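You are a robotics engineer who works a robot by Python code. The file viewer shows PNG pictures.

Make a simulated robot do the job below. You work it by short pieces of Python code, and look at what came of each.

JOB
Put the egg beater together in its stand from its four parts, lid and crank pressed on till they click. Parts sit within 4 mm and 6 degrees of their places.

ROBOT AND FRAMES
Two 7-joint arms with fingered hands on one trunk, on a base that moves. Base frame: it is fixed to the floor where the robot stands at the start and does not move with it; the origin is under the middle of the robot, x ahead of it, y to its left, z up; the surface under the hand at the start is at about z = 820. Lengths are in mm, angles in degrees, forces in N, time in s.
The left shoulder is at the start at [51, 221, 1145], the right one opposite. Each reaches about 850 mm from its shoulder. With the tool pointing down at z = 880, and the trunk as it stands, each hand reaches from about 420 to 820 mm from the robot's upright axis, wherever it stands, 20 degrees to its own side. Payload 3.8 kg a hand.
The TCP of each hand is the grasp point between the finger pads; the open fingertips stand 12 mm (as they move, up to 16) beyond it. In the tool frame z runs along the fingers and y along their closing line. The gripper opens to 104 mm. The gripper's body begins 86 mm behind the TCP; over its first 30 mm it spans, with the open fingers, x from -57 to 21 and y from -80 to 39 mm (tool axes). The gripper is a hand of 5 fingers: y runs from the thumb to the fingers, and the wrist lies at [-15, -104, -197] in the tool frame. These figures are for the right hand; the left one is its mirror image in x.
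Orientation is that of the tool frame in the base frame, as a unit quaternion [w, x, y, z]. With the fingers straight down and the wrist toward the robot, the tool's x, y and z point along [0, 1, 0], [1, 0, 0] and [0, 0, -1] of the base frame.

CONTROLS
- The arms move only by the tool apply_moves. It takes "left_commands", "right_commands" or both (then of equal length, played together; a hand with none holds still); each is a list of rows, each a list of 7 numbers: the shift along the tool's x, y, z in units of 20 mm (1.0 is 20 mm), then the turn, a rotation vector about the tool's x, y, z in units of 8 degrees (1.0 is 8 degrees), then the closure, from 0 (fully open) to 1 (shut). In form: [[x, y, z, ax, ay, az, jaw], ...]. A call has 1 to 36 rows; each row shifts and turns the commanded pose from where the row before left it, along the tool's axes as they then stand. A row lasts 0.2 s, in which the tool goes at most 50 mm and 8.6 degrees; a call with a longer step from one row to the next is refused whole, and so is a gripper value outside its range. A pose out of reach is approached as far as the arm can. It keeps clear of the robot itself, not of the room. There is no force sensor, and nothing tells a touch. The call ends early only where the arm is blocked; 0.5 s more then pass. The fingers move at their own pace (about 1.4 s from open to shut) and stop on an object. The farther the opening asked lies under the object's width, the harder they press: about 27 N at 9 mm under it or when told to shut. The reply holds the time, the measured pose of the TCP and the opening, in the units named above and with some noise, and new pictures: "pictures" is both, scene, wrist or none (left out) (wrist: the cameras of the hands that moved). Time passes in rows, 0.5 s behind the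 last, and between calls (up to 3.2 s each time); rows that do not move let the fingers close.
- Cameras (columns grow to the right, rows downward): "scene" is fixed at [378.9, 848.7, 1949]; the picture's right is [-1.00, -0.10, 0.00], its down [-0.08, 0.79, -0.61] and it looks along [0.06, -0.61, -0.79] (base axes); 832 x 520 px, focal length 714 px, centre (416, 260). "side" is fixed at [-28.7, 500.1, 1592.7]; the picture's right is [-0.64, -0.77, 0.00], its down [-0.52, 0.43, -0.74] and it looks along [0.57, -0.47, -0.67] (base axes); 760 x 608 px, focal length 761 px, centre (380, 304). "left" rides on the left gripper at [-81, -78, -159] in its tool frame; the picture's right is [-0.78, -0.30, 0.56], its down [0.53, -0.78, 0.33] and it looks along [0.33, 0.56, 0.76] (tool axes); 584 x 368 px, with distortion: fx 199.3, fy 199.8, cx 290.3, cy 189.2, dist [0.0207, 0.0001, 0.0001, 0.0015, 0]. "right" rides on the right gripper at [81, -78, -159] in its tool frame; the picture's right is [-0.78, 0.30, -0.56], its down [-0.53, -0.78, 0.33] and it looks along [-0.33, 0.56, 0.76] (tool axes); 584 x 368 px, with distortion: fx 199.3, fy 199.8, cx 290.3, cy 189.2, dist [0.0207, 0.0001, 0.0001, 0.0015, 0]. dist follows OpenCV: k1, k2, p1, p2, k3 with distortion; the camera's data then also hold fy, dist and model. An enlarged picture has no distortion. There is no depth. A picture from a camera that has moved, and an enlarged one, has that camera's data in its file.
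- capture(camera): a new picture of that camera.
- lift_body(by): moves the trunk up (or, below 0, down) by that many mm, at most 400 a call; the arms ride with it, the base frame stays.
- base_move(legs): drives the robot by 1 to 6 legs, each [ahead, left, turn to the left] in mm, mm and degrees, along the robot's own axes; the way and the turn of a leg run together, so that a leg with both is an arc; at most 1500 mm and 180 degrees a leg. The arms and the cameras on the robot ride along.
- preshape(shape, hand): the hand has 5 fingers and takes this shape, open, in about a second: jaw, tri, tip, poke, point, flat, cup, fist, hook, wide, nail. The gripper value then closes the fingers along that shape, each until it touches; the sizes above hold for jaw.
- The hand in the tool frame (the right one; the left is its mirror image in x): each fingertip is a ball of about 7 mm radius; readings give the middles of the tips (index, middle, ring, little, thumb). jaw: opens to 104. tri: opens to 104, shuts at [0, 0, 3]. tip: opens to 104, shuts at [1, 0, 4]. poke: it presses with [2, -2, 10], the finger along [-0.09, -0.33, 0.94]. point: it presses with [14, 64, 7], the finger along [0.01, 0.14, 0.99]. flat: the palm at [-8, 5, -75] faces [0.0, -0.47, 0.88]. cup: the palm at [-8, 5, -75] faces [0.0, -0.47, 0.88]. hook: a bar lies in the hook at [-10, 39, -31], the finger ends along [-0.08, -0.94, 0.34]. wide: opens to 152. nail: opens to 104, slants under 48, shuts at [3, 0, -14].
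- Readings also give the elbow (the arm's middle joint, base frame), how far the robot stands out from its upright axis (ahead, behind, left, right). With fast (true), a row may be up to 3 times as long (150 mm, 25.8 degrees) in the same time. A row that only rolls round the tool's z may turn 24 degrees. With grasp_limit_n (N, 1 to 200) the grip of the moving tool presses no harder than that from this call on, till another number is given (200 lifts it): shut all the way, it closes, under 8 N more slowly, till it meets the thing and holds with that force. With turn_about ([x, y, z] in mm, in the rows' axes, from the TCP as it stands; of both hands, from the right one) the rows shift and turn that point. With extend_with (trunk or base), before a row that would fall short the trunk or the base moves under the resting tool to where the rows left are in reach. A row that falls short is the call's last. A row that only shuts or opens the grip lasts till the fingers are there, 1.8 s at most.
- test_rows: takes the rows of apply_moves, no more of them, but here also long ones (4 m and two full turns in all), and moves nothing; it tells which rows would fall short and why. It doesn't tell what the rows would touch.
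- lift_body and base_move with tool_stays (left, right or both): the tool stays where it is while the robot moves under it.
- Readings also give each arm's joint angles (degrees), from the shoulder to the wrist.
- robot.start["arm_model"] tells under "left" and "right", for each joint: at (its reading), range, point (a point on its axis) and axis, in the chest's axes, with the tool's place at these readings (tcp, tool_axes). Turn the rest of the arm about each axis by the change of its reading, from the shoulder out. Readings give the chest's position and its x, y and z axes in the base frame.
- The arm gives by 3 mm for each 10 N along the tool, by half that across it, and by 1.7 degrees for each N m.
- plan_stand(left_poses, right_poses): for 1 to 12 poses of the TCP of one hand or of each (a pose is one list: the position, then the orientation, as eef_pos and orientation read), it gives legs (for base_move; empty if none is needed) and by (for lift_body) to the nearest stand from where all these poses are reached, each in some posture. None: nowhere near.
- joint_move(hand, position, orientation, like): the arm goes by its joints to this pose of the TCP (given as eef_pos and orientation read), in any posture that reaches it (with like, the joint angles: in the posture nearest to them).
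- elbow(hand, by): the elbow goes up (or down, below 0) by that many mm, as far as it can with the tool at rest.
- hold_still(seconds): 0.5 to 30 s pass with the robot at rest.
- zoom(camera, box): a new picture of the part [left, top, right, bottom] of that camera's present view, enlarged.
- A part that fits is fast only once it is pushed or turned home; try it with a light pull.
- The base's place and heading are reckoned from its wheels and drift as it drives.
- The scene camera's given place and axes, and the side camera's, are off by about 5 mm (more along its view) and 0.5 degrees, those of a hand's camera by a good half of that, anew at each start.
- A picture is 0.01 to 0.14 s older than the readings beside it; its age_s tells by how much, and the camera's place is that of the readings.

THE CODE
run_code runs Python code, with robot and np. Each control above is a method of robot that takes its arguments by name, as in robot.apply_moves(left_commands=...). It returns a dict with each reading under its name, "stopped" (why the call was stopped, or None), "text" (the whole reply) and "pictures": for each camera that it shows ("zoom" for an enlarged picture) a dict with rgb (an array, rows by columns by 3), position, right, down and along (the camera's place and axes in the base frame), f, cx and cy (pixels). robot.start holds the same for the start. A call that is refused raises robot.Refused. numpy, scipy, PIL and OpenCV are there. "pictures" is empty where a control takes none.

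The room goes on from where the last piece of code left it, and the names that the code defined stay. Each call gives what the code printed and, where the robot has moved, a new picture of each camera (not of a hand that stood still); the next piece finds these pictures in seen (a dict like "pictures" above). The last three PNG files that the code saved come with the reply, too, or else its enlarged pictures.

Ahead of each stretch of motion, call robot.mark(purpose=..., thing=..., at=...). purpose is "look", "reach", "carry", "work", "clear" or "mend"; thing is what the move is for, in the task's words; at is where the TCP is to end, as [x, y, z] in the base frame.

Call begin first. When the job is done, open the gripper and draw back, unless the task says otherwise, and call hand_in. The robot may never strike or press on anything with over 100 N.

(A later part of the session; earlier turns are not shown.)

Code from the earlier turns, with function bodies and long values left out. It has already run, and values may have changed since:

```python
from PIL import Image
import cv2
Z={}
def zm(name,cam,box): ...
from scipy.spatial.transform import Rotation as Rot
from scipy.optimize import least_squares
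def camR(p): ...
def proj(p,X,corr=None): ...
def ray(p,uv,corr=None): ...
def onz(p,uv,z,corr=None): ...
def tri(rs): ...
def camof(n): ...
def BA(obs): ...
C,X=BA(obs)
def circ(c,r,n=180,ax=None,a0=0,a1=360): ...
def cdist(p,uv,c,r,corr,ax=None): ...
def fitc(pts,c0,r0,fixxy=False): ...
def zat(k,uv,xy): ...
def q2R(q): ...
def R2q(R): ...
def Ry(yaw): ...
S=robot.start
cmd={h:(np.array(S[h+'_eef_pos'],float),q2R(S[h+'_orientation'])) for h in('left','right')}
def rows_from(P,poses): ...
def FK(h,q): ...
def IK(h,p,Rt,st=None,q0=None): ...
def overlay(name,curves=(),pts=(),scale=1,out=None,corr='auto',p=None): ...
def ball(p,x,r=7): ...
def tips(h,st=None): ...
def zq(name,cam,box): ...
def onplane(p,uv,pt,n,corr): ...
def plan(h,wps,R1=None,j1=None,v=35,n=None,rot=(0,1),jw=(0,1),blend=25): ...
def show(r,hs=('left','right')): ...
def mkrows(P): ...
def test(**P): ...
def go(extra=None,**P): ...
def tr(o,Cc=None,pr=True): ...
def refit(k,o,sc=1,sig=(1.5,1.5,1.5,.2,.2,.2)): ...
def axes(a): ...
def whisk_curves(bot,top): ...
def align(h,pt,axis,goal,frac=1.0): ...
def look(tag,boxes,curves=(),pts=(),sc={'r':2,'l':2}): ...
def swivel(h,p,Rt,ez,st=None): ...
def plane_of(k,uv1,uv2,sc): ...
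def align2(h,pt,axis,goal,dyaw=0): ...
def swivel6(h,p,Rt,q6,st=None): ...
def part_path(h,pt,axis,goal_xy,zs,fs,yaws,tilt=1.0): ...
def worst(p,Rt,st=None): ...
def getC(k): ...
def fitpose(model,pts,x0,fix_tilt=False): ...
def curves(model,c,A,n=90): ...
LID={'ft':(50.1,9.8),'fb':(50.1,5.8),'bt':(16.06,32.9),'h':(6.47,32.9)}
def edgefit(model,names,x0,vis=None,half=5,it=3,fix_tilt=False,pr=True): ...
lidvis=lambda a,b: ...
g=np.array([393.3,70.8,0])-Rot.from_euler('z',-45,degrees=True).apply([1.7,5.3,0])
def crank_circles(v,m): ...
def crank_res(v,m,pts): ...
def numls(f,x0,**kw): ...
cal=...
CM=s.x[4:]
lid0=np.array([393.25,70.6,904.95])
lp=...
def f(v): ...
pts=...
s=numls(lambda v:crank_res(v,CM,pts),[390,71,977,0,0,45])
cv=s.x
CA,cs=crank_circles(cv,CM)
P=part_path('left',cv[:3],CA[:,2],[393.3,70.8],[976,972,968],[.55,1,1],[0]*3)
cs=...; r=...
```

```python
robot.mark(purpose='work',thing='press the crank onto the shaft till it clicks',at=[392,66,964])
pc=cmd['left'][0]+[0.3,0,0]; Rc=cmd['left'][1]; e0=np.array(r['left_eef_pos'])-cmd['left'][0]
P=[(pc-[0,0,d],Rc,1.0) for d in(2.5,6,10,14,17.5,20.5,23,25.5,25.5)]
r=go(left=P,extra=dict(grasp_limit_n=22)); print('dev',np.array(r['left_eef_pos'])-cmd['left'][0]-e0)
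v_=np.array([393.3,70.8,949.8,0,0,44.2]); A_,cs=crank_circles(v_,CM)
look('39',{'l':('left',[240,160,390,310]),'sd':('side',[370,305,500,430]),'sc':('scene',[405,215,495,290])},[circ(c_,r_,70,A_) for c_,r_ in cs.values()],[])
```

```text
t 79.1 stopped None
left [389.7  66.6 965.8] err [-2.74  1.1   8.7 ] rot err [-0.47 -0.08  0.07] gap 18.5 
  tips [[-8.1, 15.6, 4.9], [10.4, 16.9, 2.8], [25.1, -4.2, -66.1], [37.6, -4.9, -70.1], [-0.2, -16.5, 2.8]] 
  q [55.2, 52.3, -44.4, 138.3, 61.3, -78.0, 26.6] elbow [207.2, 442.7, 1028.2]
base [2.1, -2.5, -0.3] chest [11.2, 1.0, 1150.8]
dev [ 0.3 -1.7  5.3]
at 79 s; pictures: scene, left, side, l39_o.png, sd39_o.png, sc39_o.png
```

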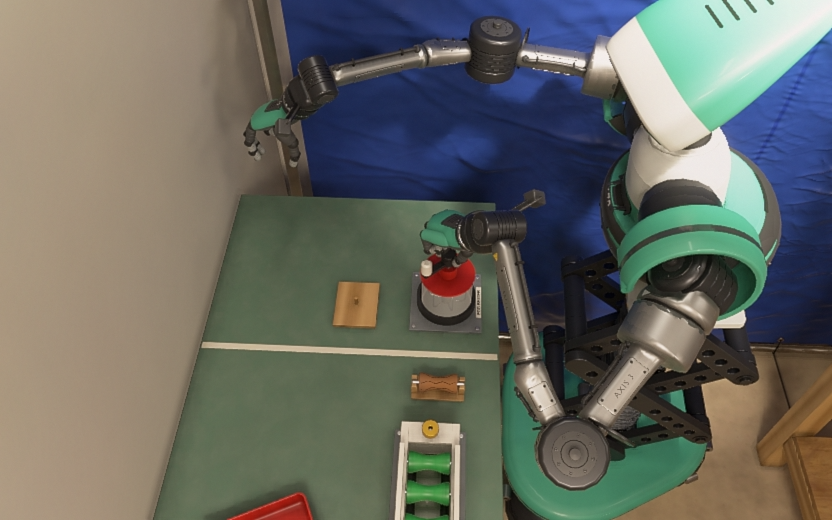

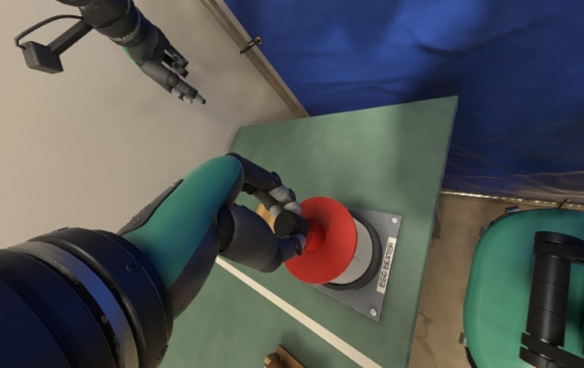

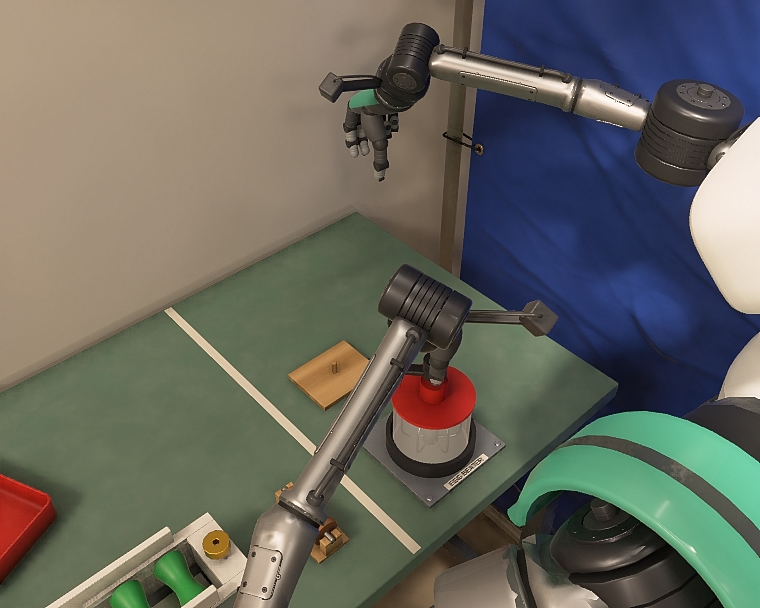

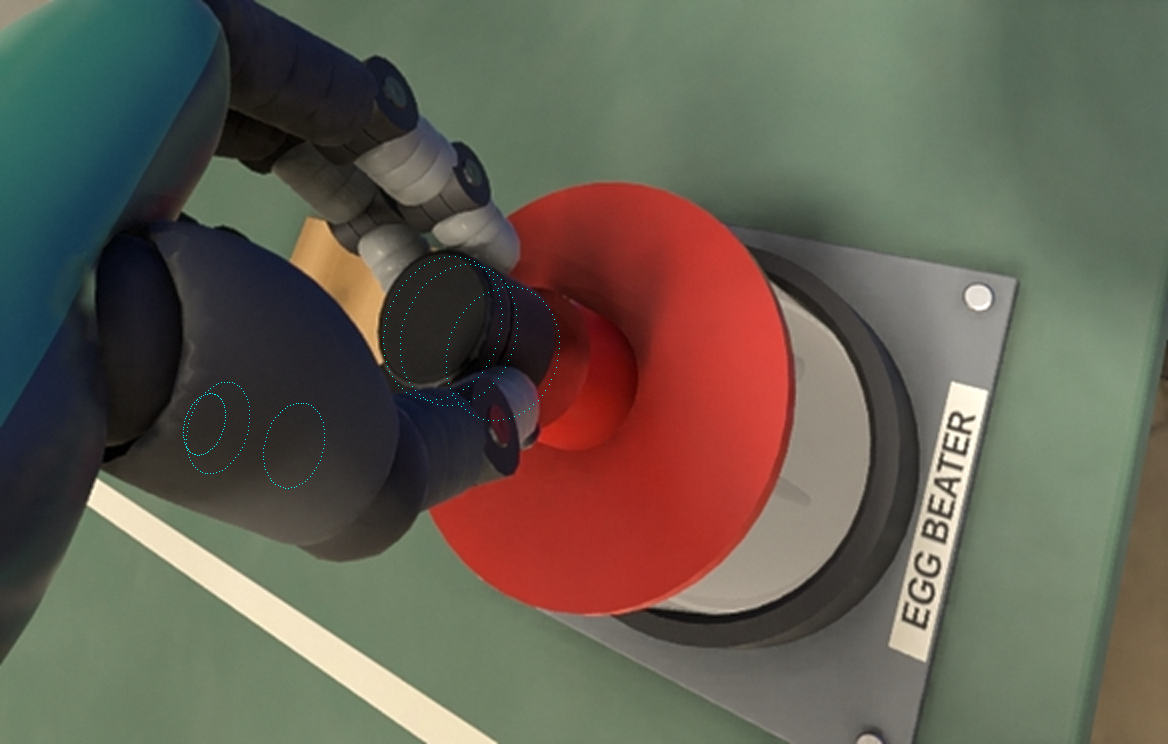

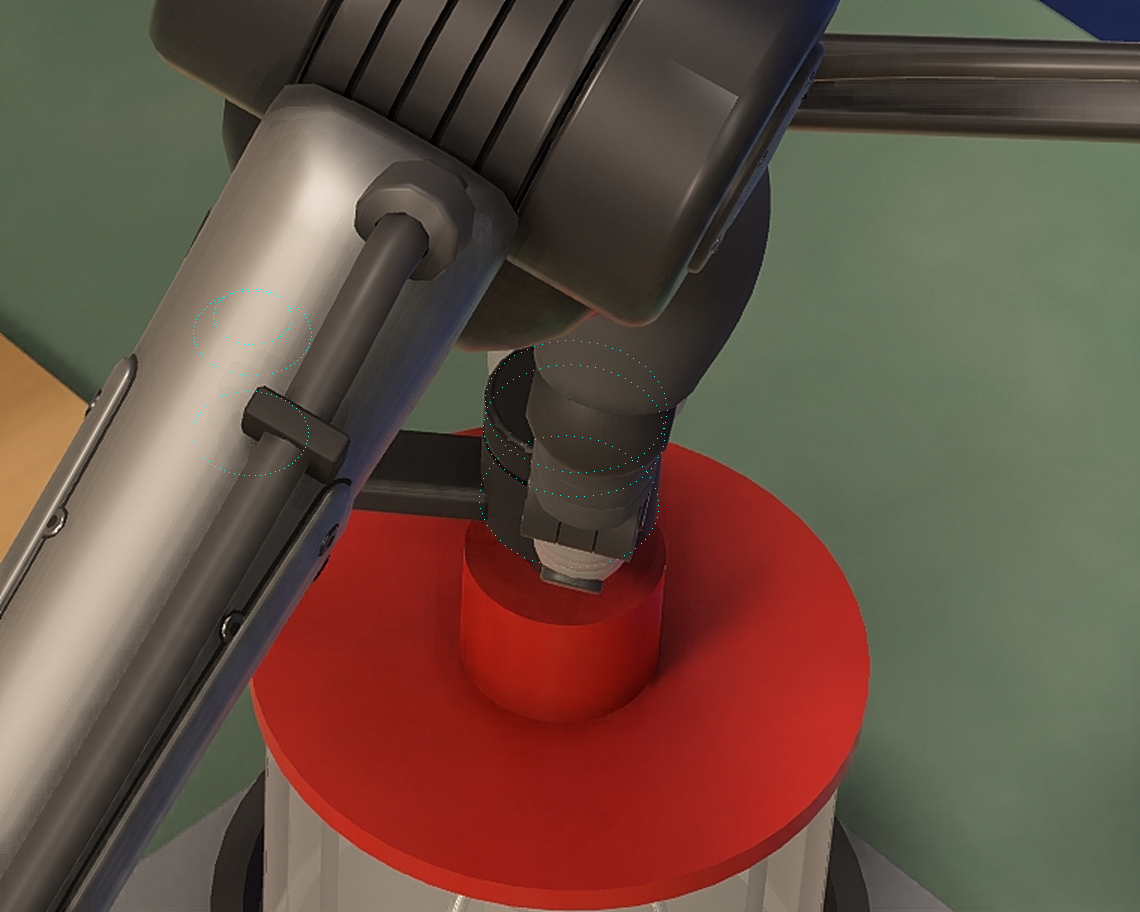

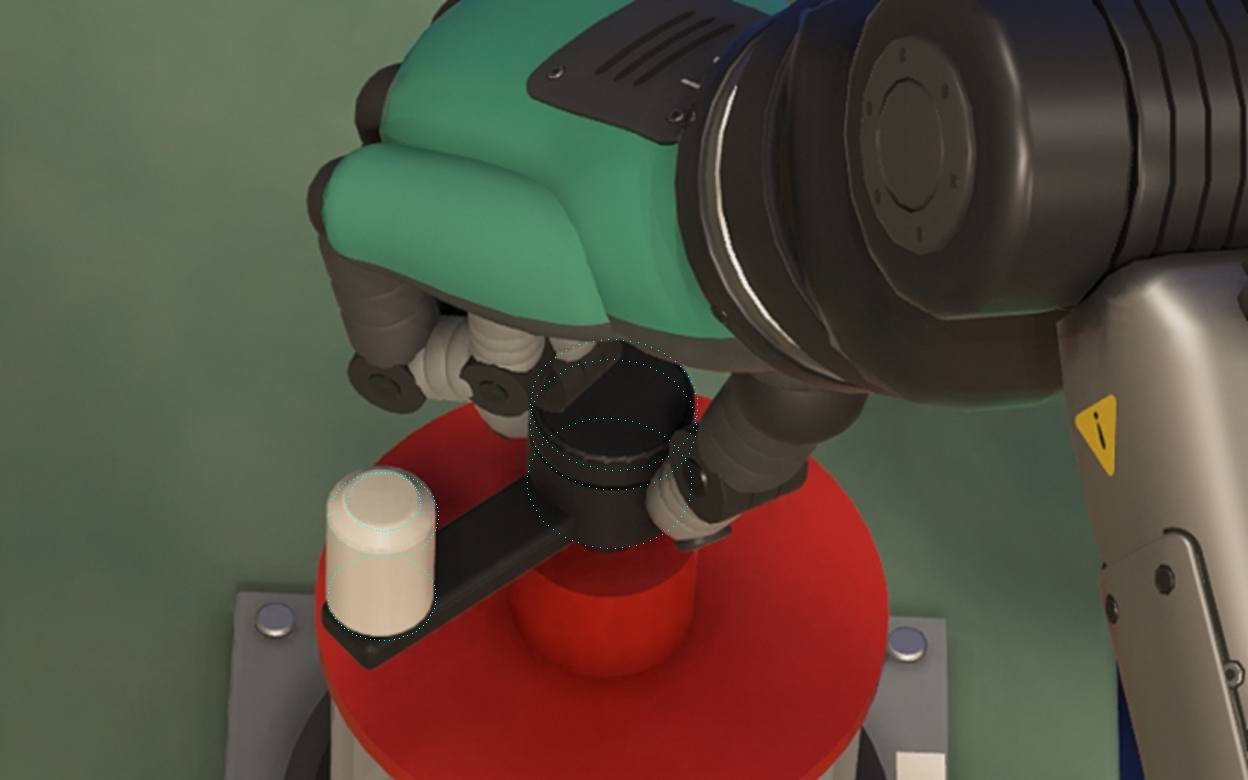

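```python
P=[(pc-[0,0,d],Rc,1.0) for d in(28,30.5,30.5)]
r=go(left=P); print('dev',np.array(r['left_eef_pos'])-cmd['left'][0]-e0)
zq('sc40','scene',[405,240,495,320]); zq('sd40','side',[370,345,500,470]); zq('l40','left',[240,160,390,310])
robot.mark(purpose='work',thing='light pull on the crank to check that it holds',at=[392,66,970])
P=[(pc-[0,0,d],Rc,1.0) for d in(25,20,17,15)]
r=go(left=P); print('dev',np.array(r['left_eef_pos'])-cmd['left'][0]-e0)
zq('sc41','scene',[405,240,495,320]); zq('sd41','side',[370,345,500,470])
def shift(a,b,box,m=16):
    x0,y0,x1,y1=box; A=cv2.cvtColor(Z[a]['rgb'],cv2.COLOR_RGB2GRAY).astype(np.float32); B=cv2.cvtColor(Z[b]['rgb'],cv2.COLOR_RGB2GRAY).astype(np.float32)
    R=cv2.matchTemplate(B[y0-m:y1+m,x0-m:x1+m],A[y0:y1,x0:x1],cv2.TM_CCOEFF_NORMED); j,i=np.unravel_index(R.argmax(),R.shape); return i-m,j-m,round(float(R.max()),2)
Image.fromarray(np.hstack([Z['sc40']['rgb'][:,180:650],Z['sc41']['rgb'][:,180:650]])).resize((1410,780),Image.BICUBIC).save('cmp_sc.png')
Image.fromarray(np.hstack([Z['sd40']['rgb'][:,130:610],Z['sd41']['rgb'][:,130:610]])).resize((1344,851),Image.BICUBIC).save('cmp_sd.png')
print('whisk side',shift('sd40','sd41',(280,430,460,540)))
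```

```text
t 79.9 stopped None
left [390.7  66.8 964.8] err [-1.74  1.3  12.7 ] rot err [-0.49 -0.33  0.18] gap 18.7 
  tips [[-8.1, 15.6, 4.9], [10.4, 16.9, 2.8], [25.1, -4.2, -66.1], [37.6, -4.9, -70.1], [-0.2, -17.4, 2.3]] 
  q [54.8, 52.6, -44.4, 138.4, 61.1, -77.5, 26.4] elbow [207.8, 442.3, 1029.0]
base [2.1, -2.5, -0.3] chest [11.0, 0.8, 1150.7]
dev [ 1.3 -1.5  9.3]
t 81.0 stopped None
left [390.5  67.5 969.3] err [-1.94  2.    1.7 ] rot err [-0.1   0.21  0.17] gap 18.5 
  tips [[-8.1, 15.6, 4.9], [10.0, 18.3, 3.6], [25.1, -4.2, -66.1], [37.6, -4.9, -70.1], [-0.2, -17.4, 2.3]] 
  q [56.0, 52.0, -44.0, 138.2, 62.3, -79.1, 26.6] elbow [207.7, 439.3, 1028.6]
base [2.1, -2.5, -0.3] chest [11.3, 1.5, 1151.1]
dev [ 1.1 -0.8 -1.7]
whisk side (np.int64(1), np.int64(-7), 0.85)
at 81 s; pictures: scene, left, side, cmp_sc.png, cmp_sd.png
```

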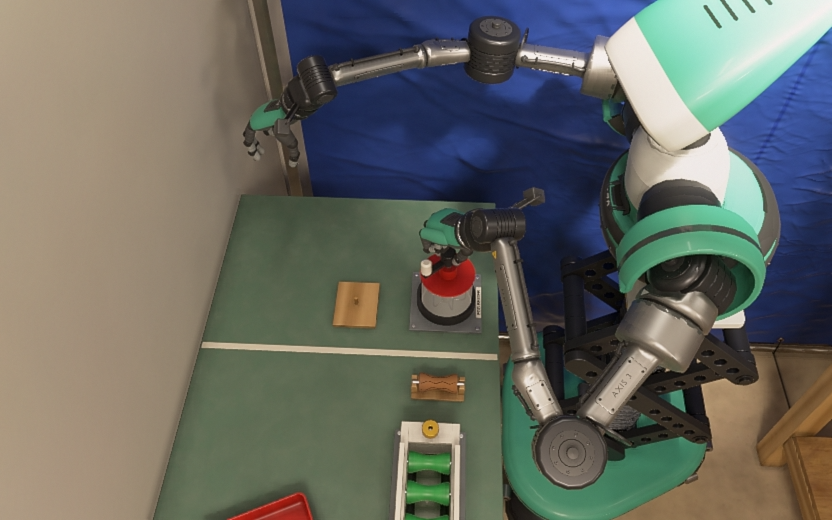

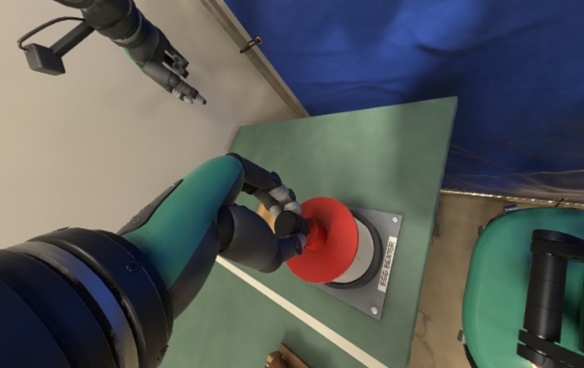

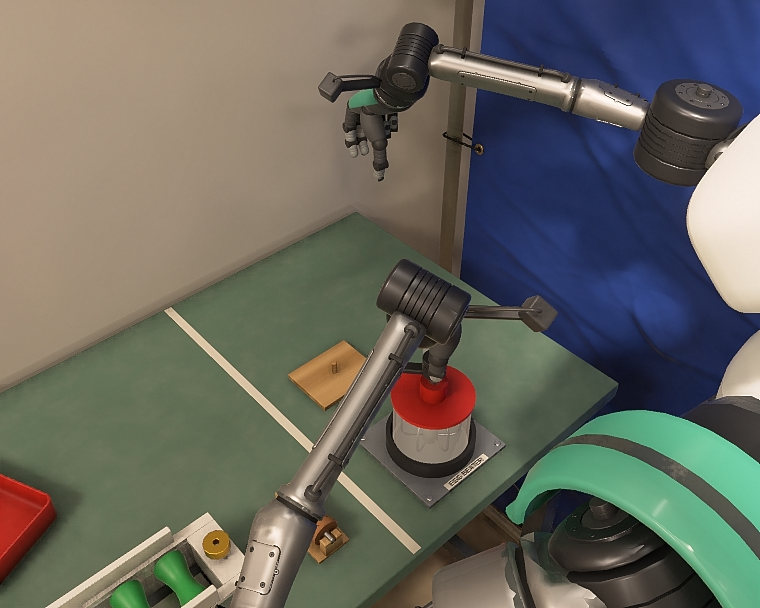

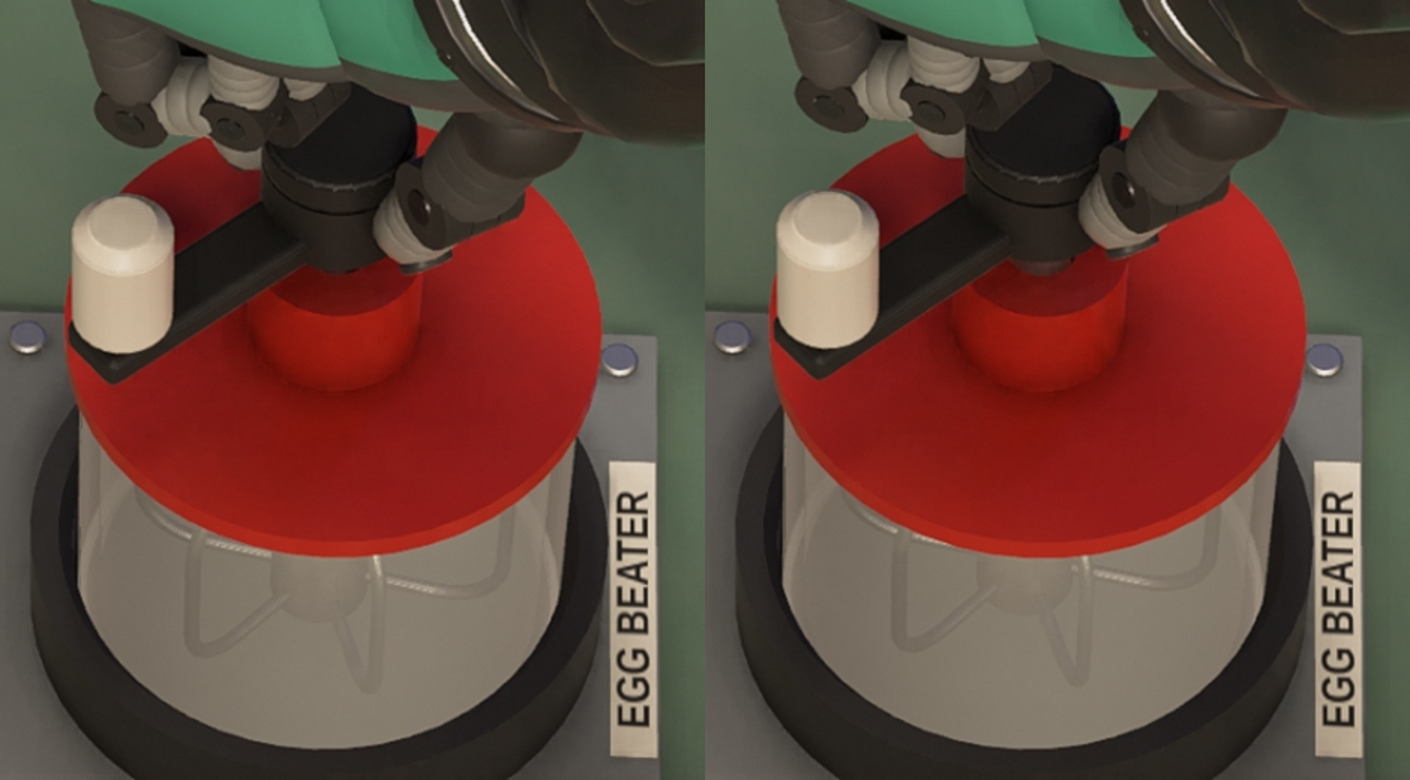

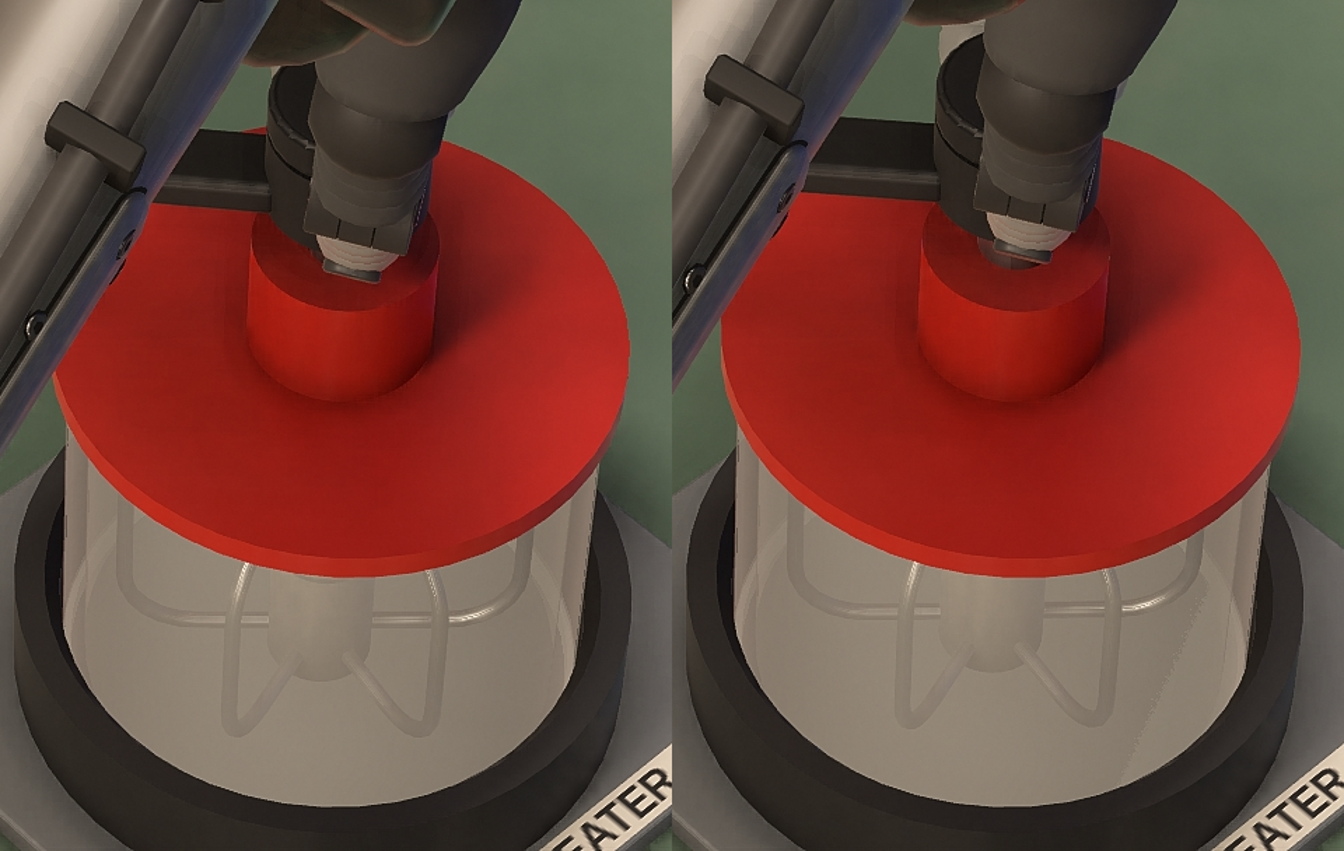

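```python
robot.mark(purpose='clear',thing='crank',at=[480,260,1050])
P=[(pc-[0,0,17.5],Rc,1.0),(pc-[0,0,19.7],Rc,1.0),(pc-[0,0,19.7],Rc,0.45)]
r=go(left=P)
P=plan('left',[[pc[0],pc[1],1050],[480,260,1050]],Ry(-15),j1=0.0,v=32,rot=(0.25,1),jw=(0.25,1),blend=32)
print(np.array([p[0] for p in P[:6]]))
if test(left=P): r=go(left=P)
v_=np.array([393.3,70.8,949.8,0,0,44.2]); A_,cs=crank_circles(v_,CM)
look('42',{'sd':('side',[355,330,515,510]),'sc':('scene',[390,235,510,340])},[],[])
```

```text
t 83.3 stopped None
left [391.1  68.4 966.3] err [-1.34  2.9   3.4 ] rot err [-0.1   0.21  0.17] gap 57.2 
  tips [[-7.5, 35.0, 4.9], [8.6, 36.1, 3.5], [25.2, -7.6, -56.4], [35.9, -7.3, -61.7], [0.0, -37.5, 2.9]] 
  q [55.4, 52.2, -44.3, 138.3, 61.6, -78.5, 26.6] elbow [206.0, 438.3, 1025.9]
base [2.1, -2.5, -0.3] chest [11.3, 1.6, 1151.2]
[[ 392.44   65.5   970.01]
 [ 392.44   65.5   988.36]
 [ 392.44   65.5  1017.97]
 [ 396.9    75.42 1044.33]
 [ 408.63  101.48 1050.  ]
 [ 420.82  128.56 1050.  ]]
TEST every row is in reach
t 86.3 stopped None
left [ 478.4  263.2 1052.2] err [-1.6  3.2  2.2] rot err [-0.21  0.27  0.05] gap 103.1 
  tips [[-7.8, 58.2, 3.3], [8.8, 59.0, 4.1], [25.1, -7.4, -55.7], [35.9, -7.3, -61.7], [0.3, -60.2, 1.1]] 
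  q [60.1, 68.9, -28.1, 121.2, 74.3, -85.8, 26.8] elbow [154.7, 489.5, 1092.0]
base [2.1, -2.5, -0.3] chest [11.4, 1.6, 1150.9]
at 86 s; pictures: scene, left, side, sd42_o.png, sc42_o.png
```

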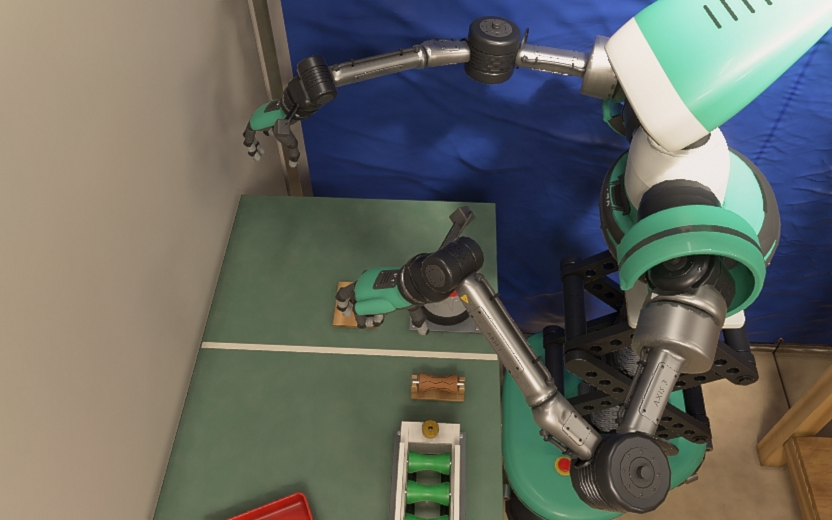

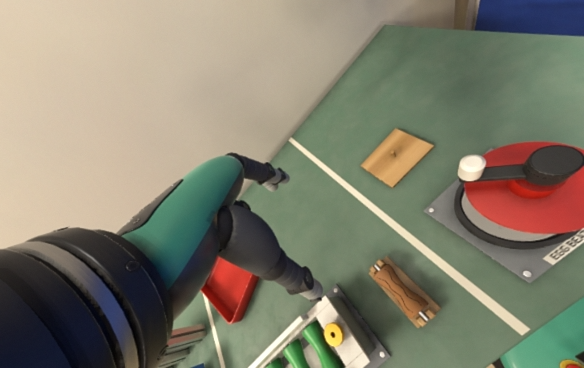

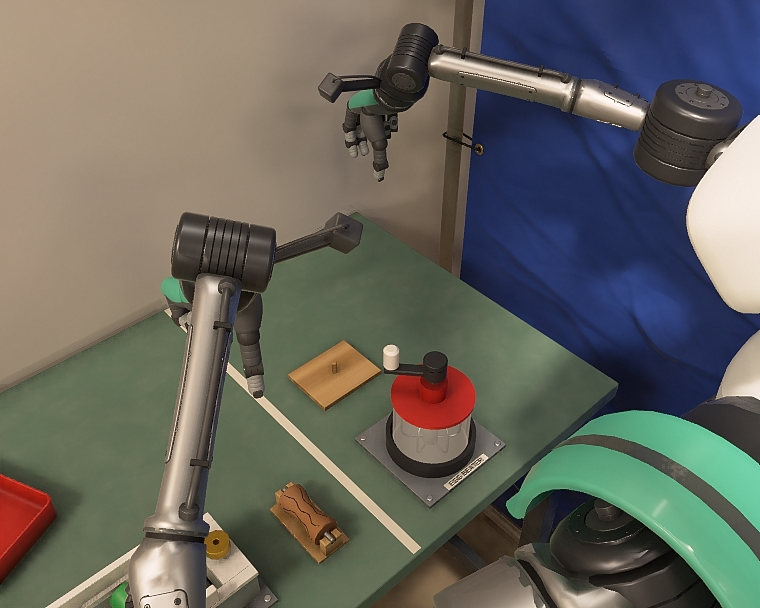

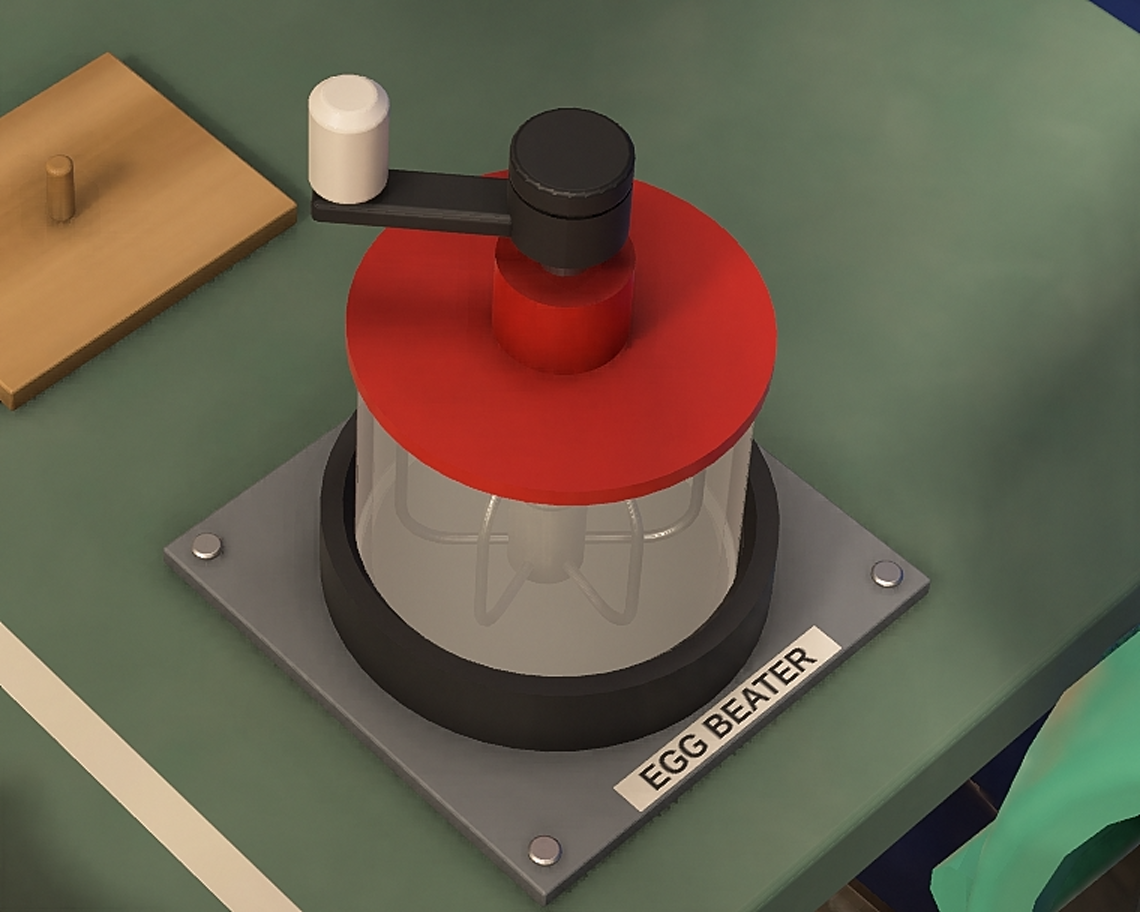

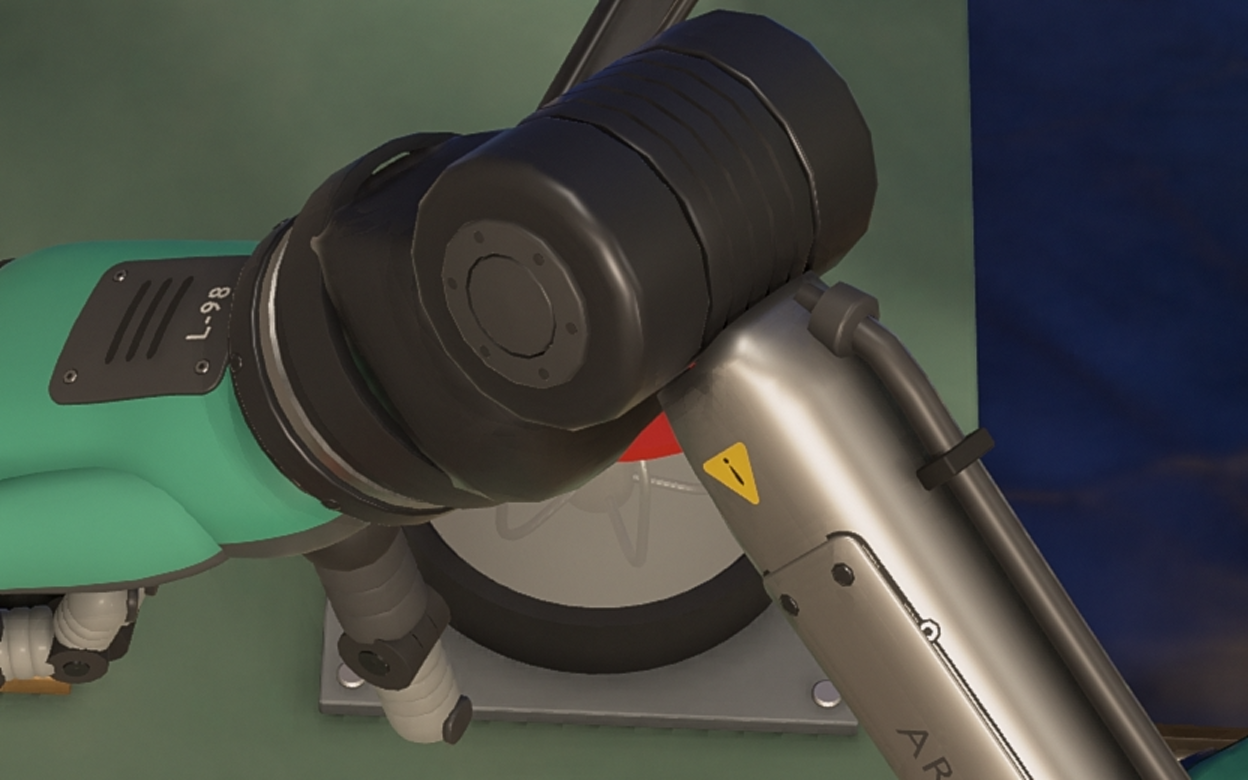

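```python
zq('sd43','side',[370,345,500,470]); zq('l43','left',[410,120,584,295])
print('whisk vs pressed',shift('sd40','sd43',(280,430,460,540)),'lid vs seated',shift('sd34','sd43',(200,330,560,425)))
v_=np.array([393.3,70.8,949.8,0,0,44.2]); A_,cs=crank_circles(v_,CM)
cv_=[circ(c_,r_,70,A_) for c_,r_ in cs.values()]+curves(LID,lid0,np.eye(3),140)
overlay('sd43',cv_,[],scale=1.5); overlay('l43',cv_,[],scale=2)
Image.fromarray(np.hstack([S['pictures']['side']['rgb'],seen['side']['rgb']])).save('before_after.png')
```

```text
whisk vs pressed (np.int64(0), np.int64(1), 0.84) lid vs seated (np.int64(-1), np.int64(0), 0.98)
at 86 s; pictures: sd43_o.png, l43_o.png, before_after.png
```

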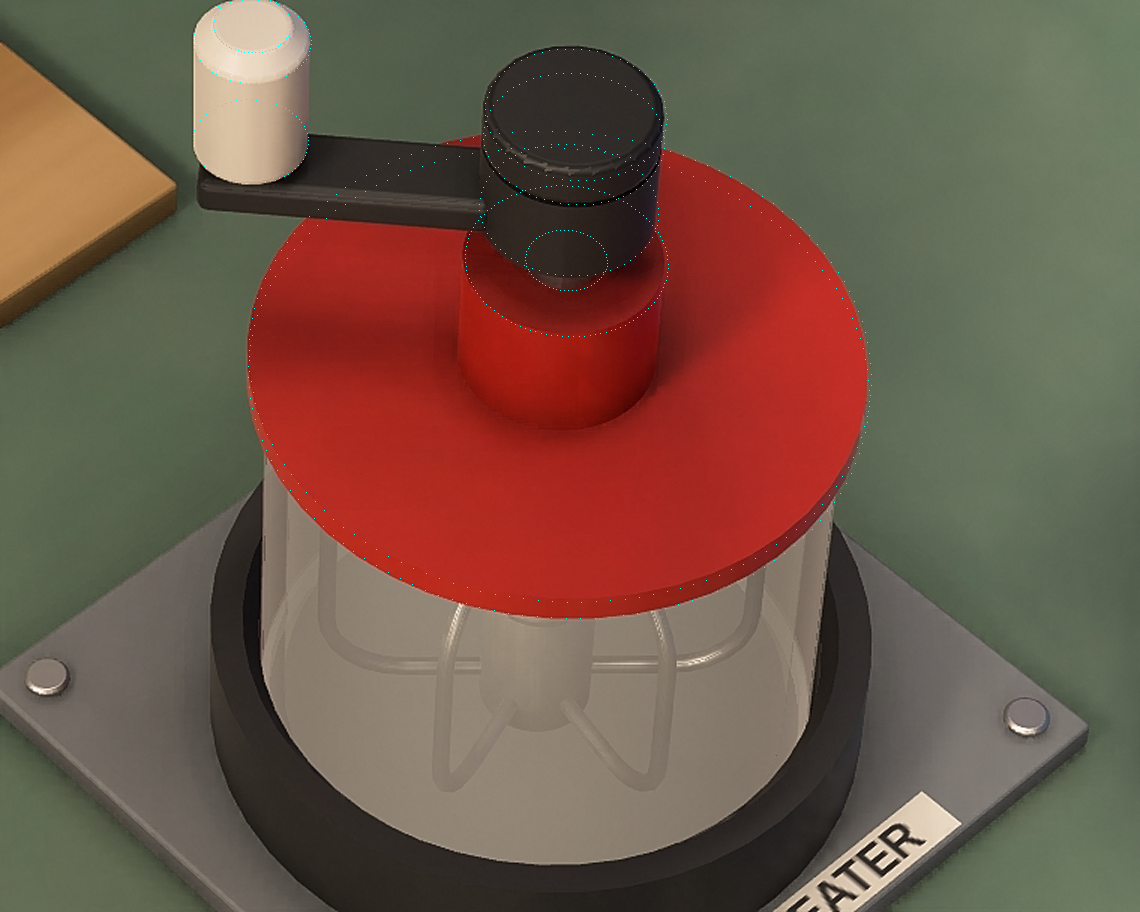

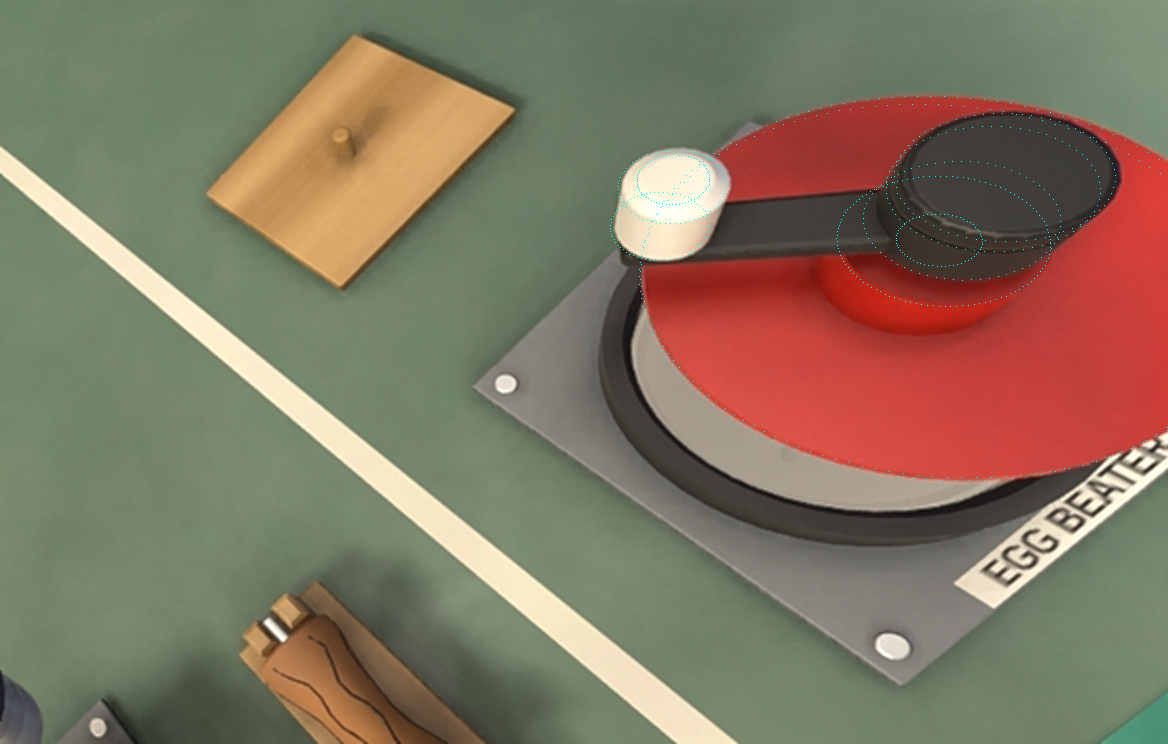

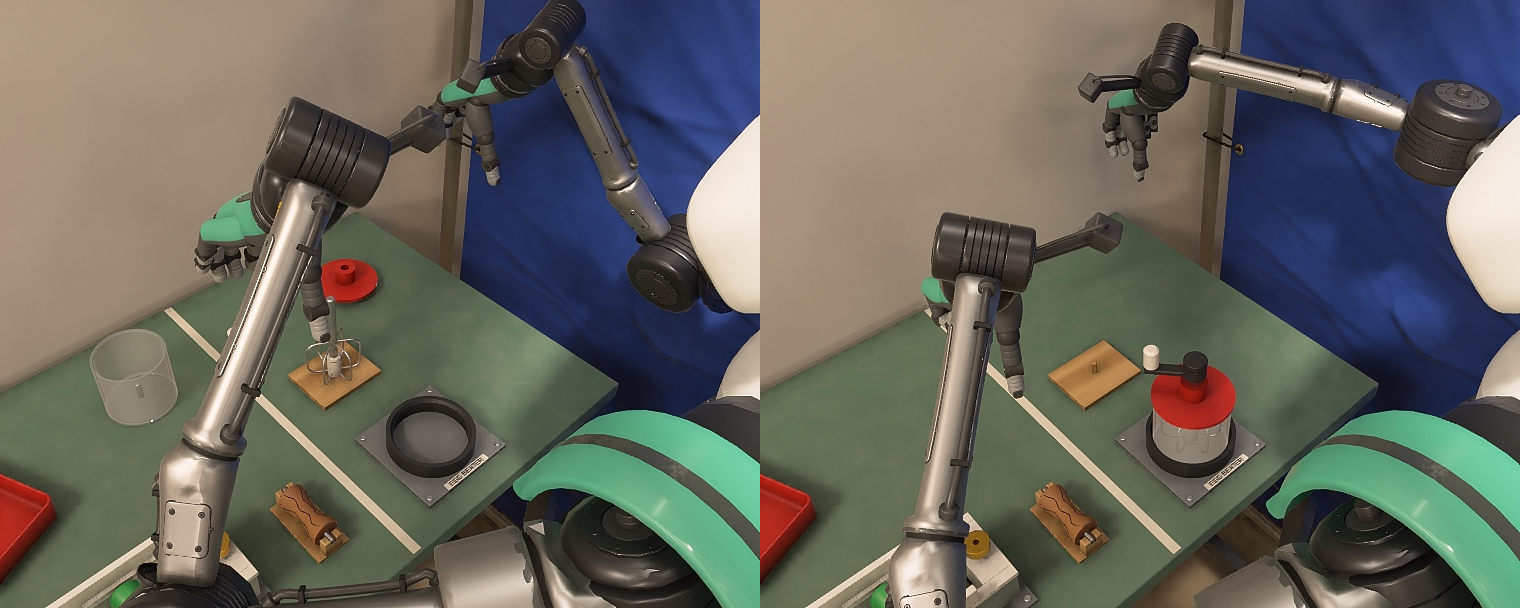

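Request:
hand_in()

```text
Handed in.
```

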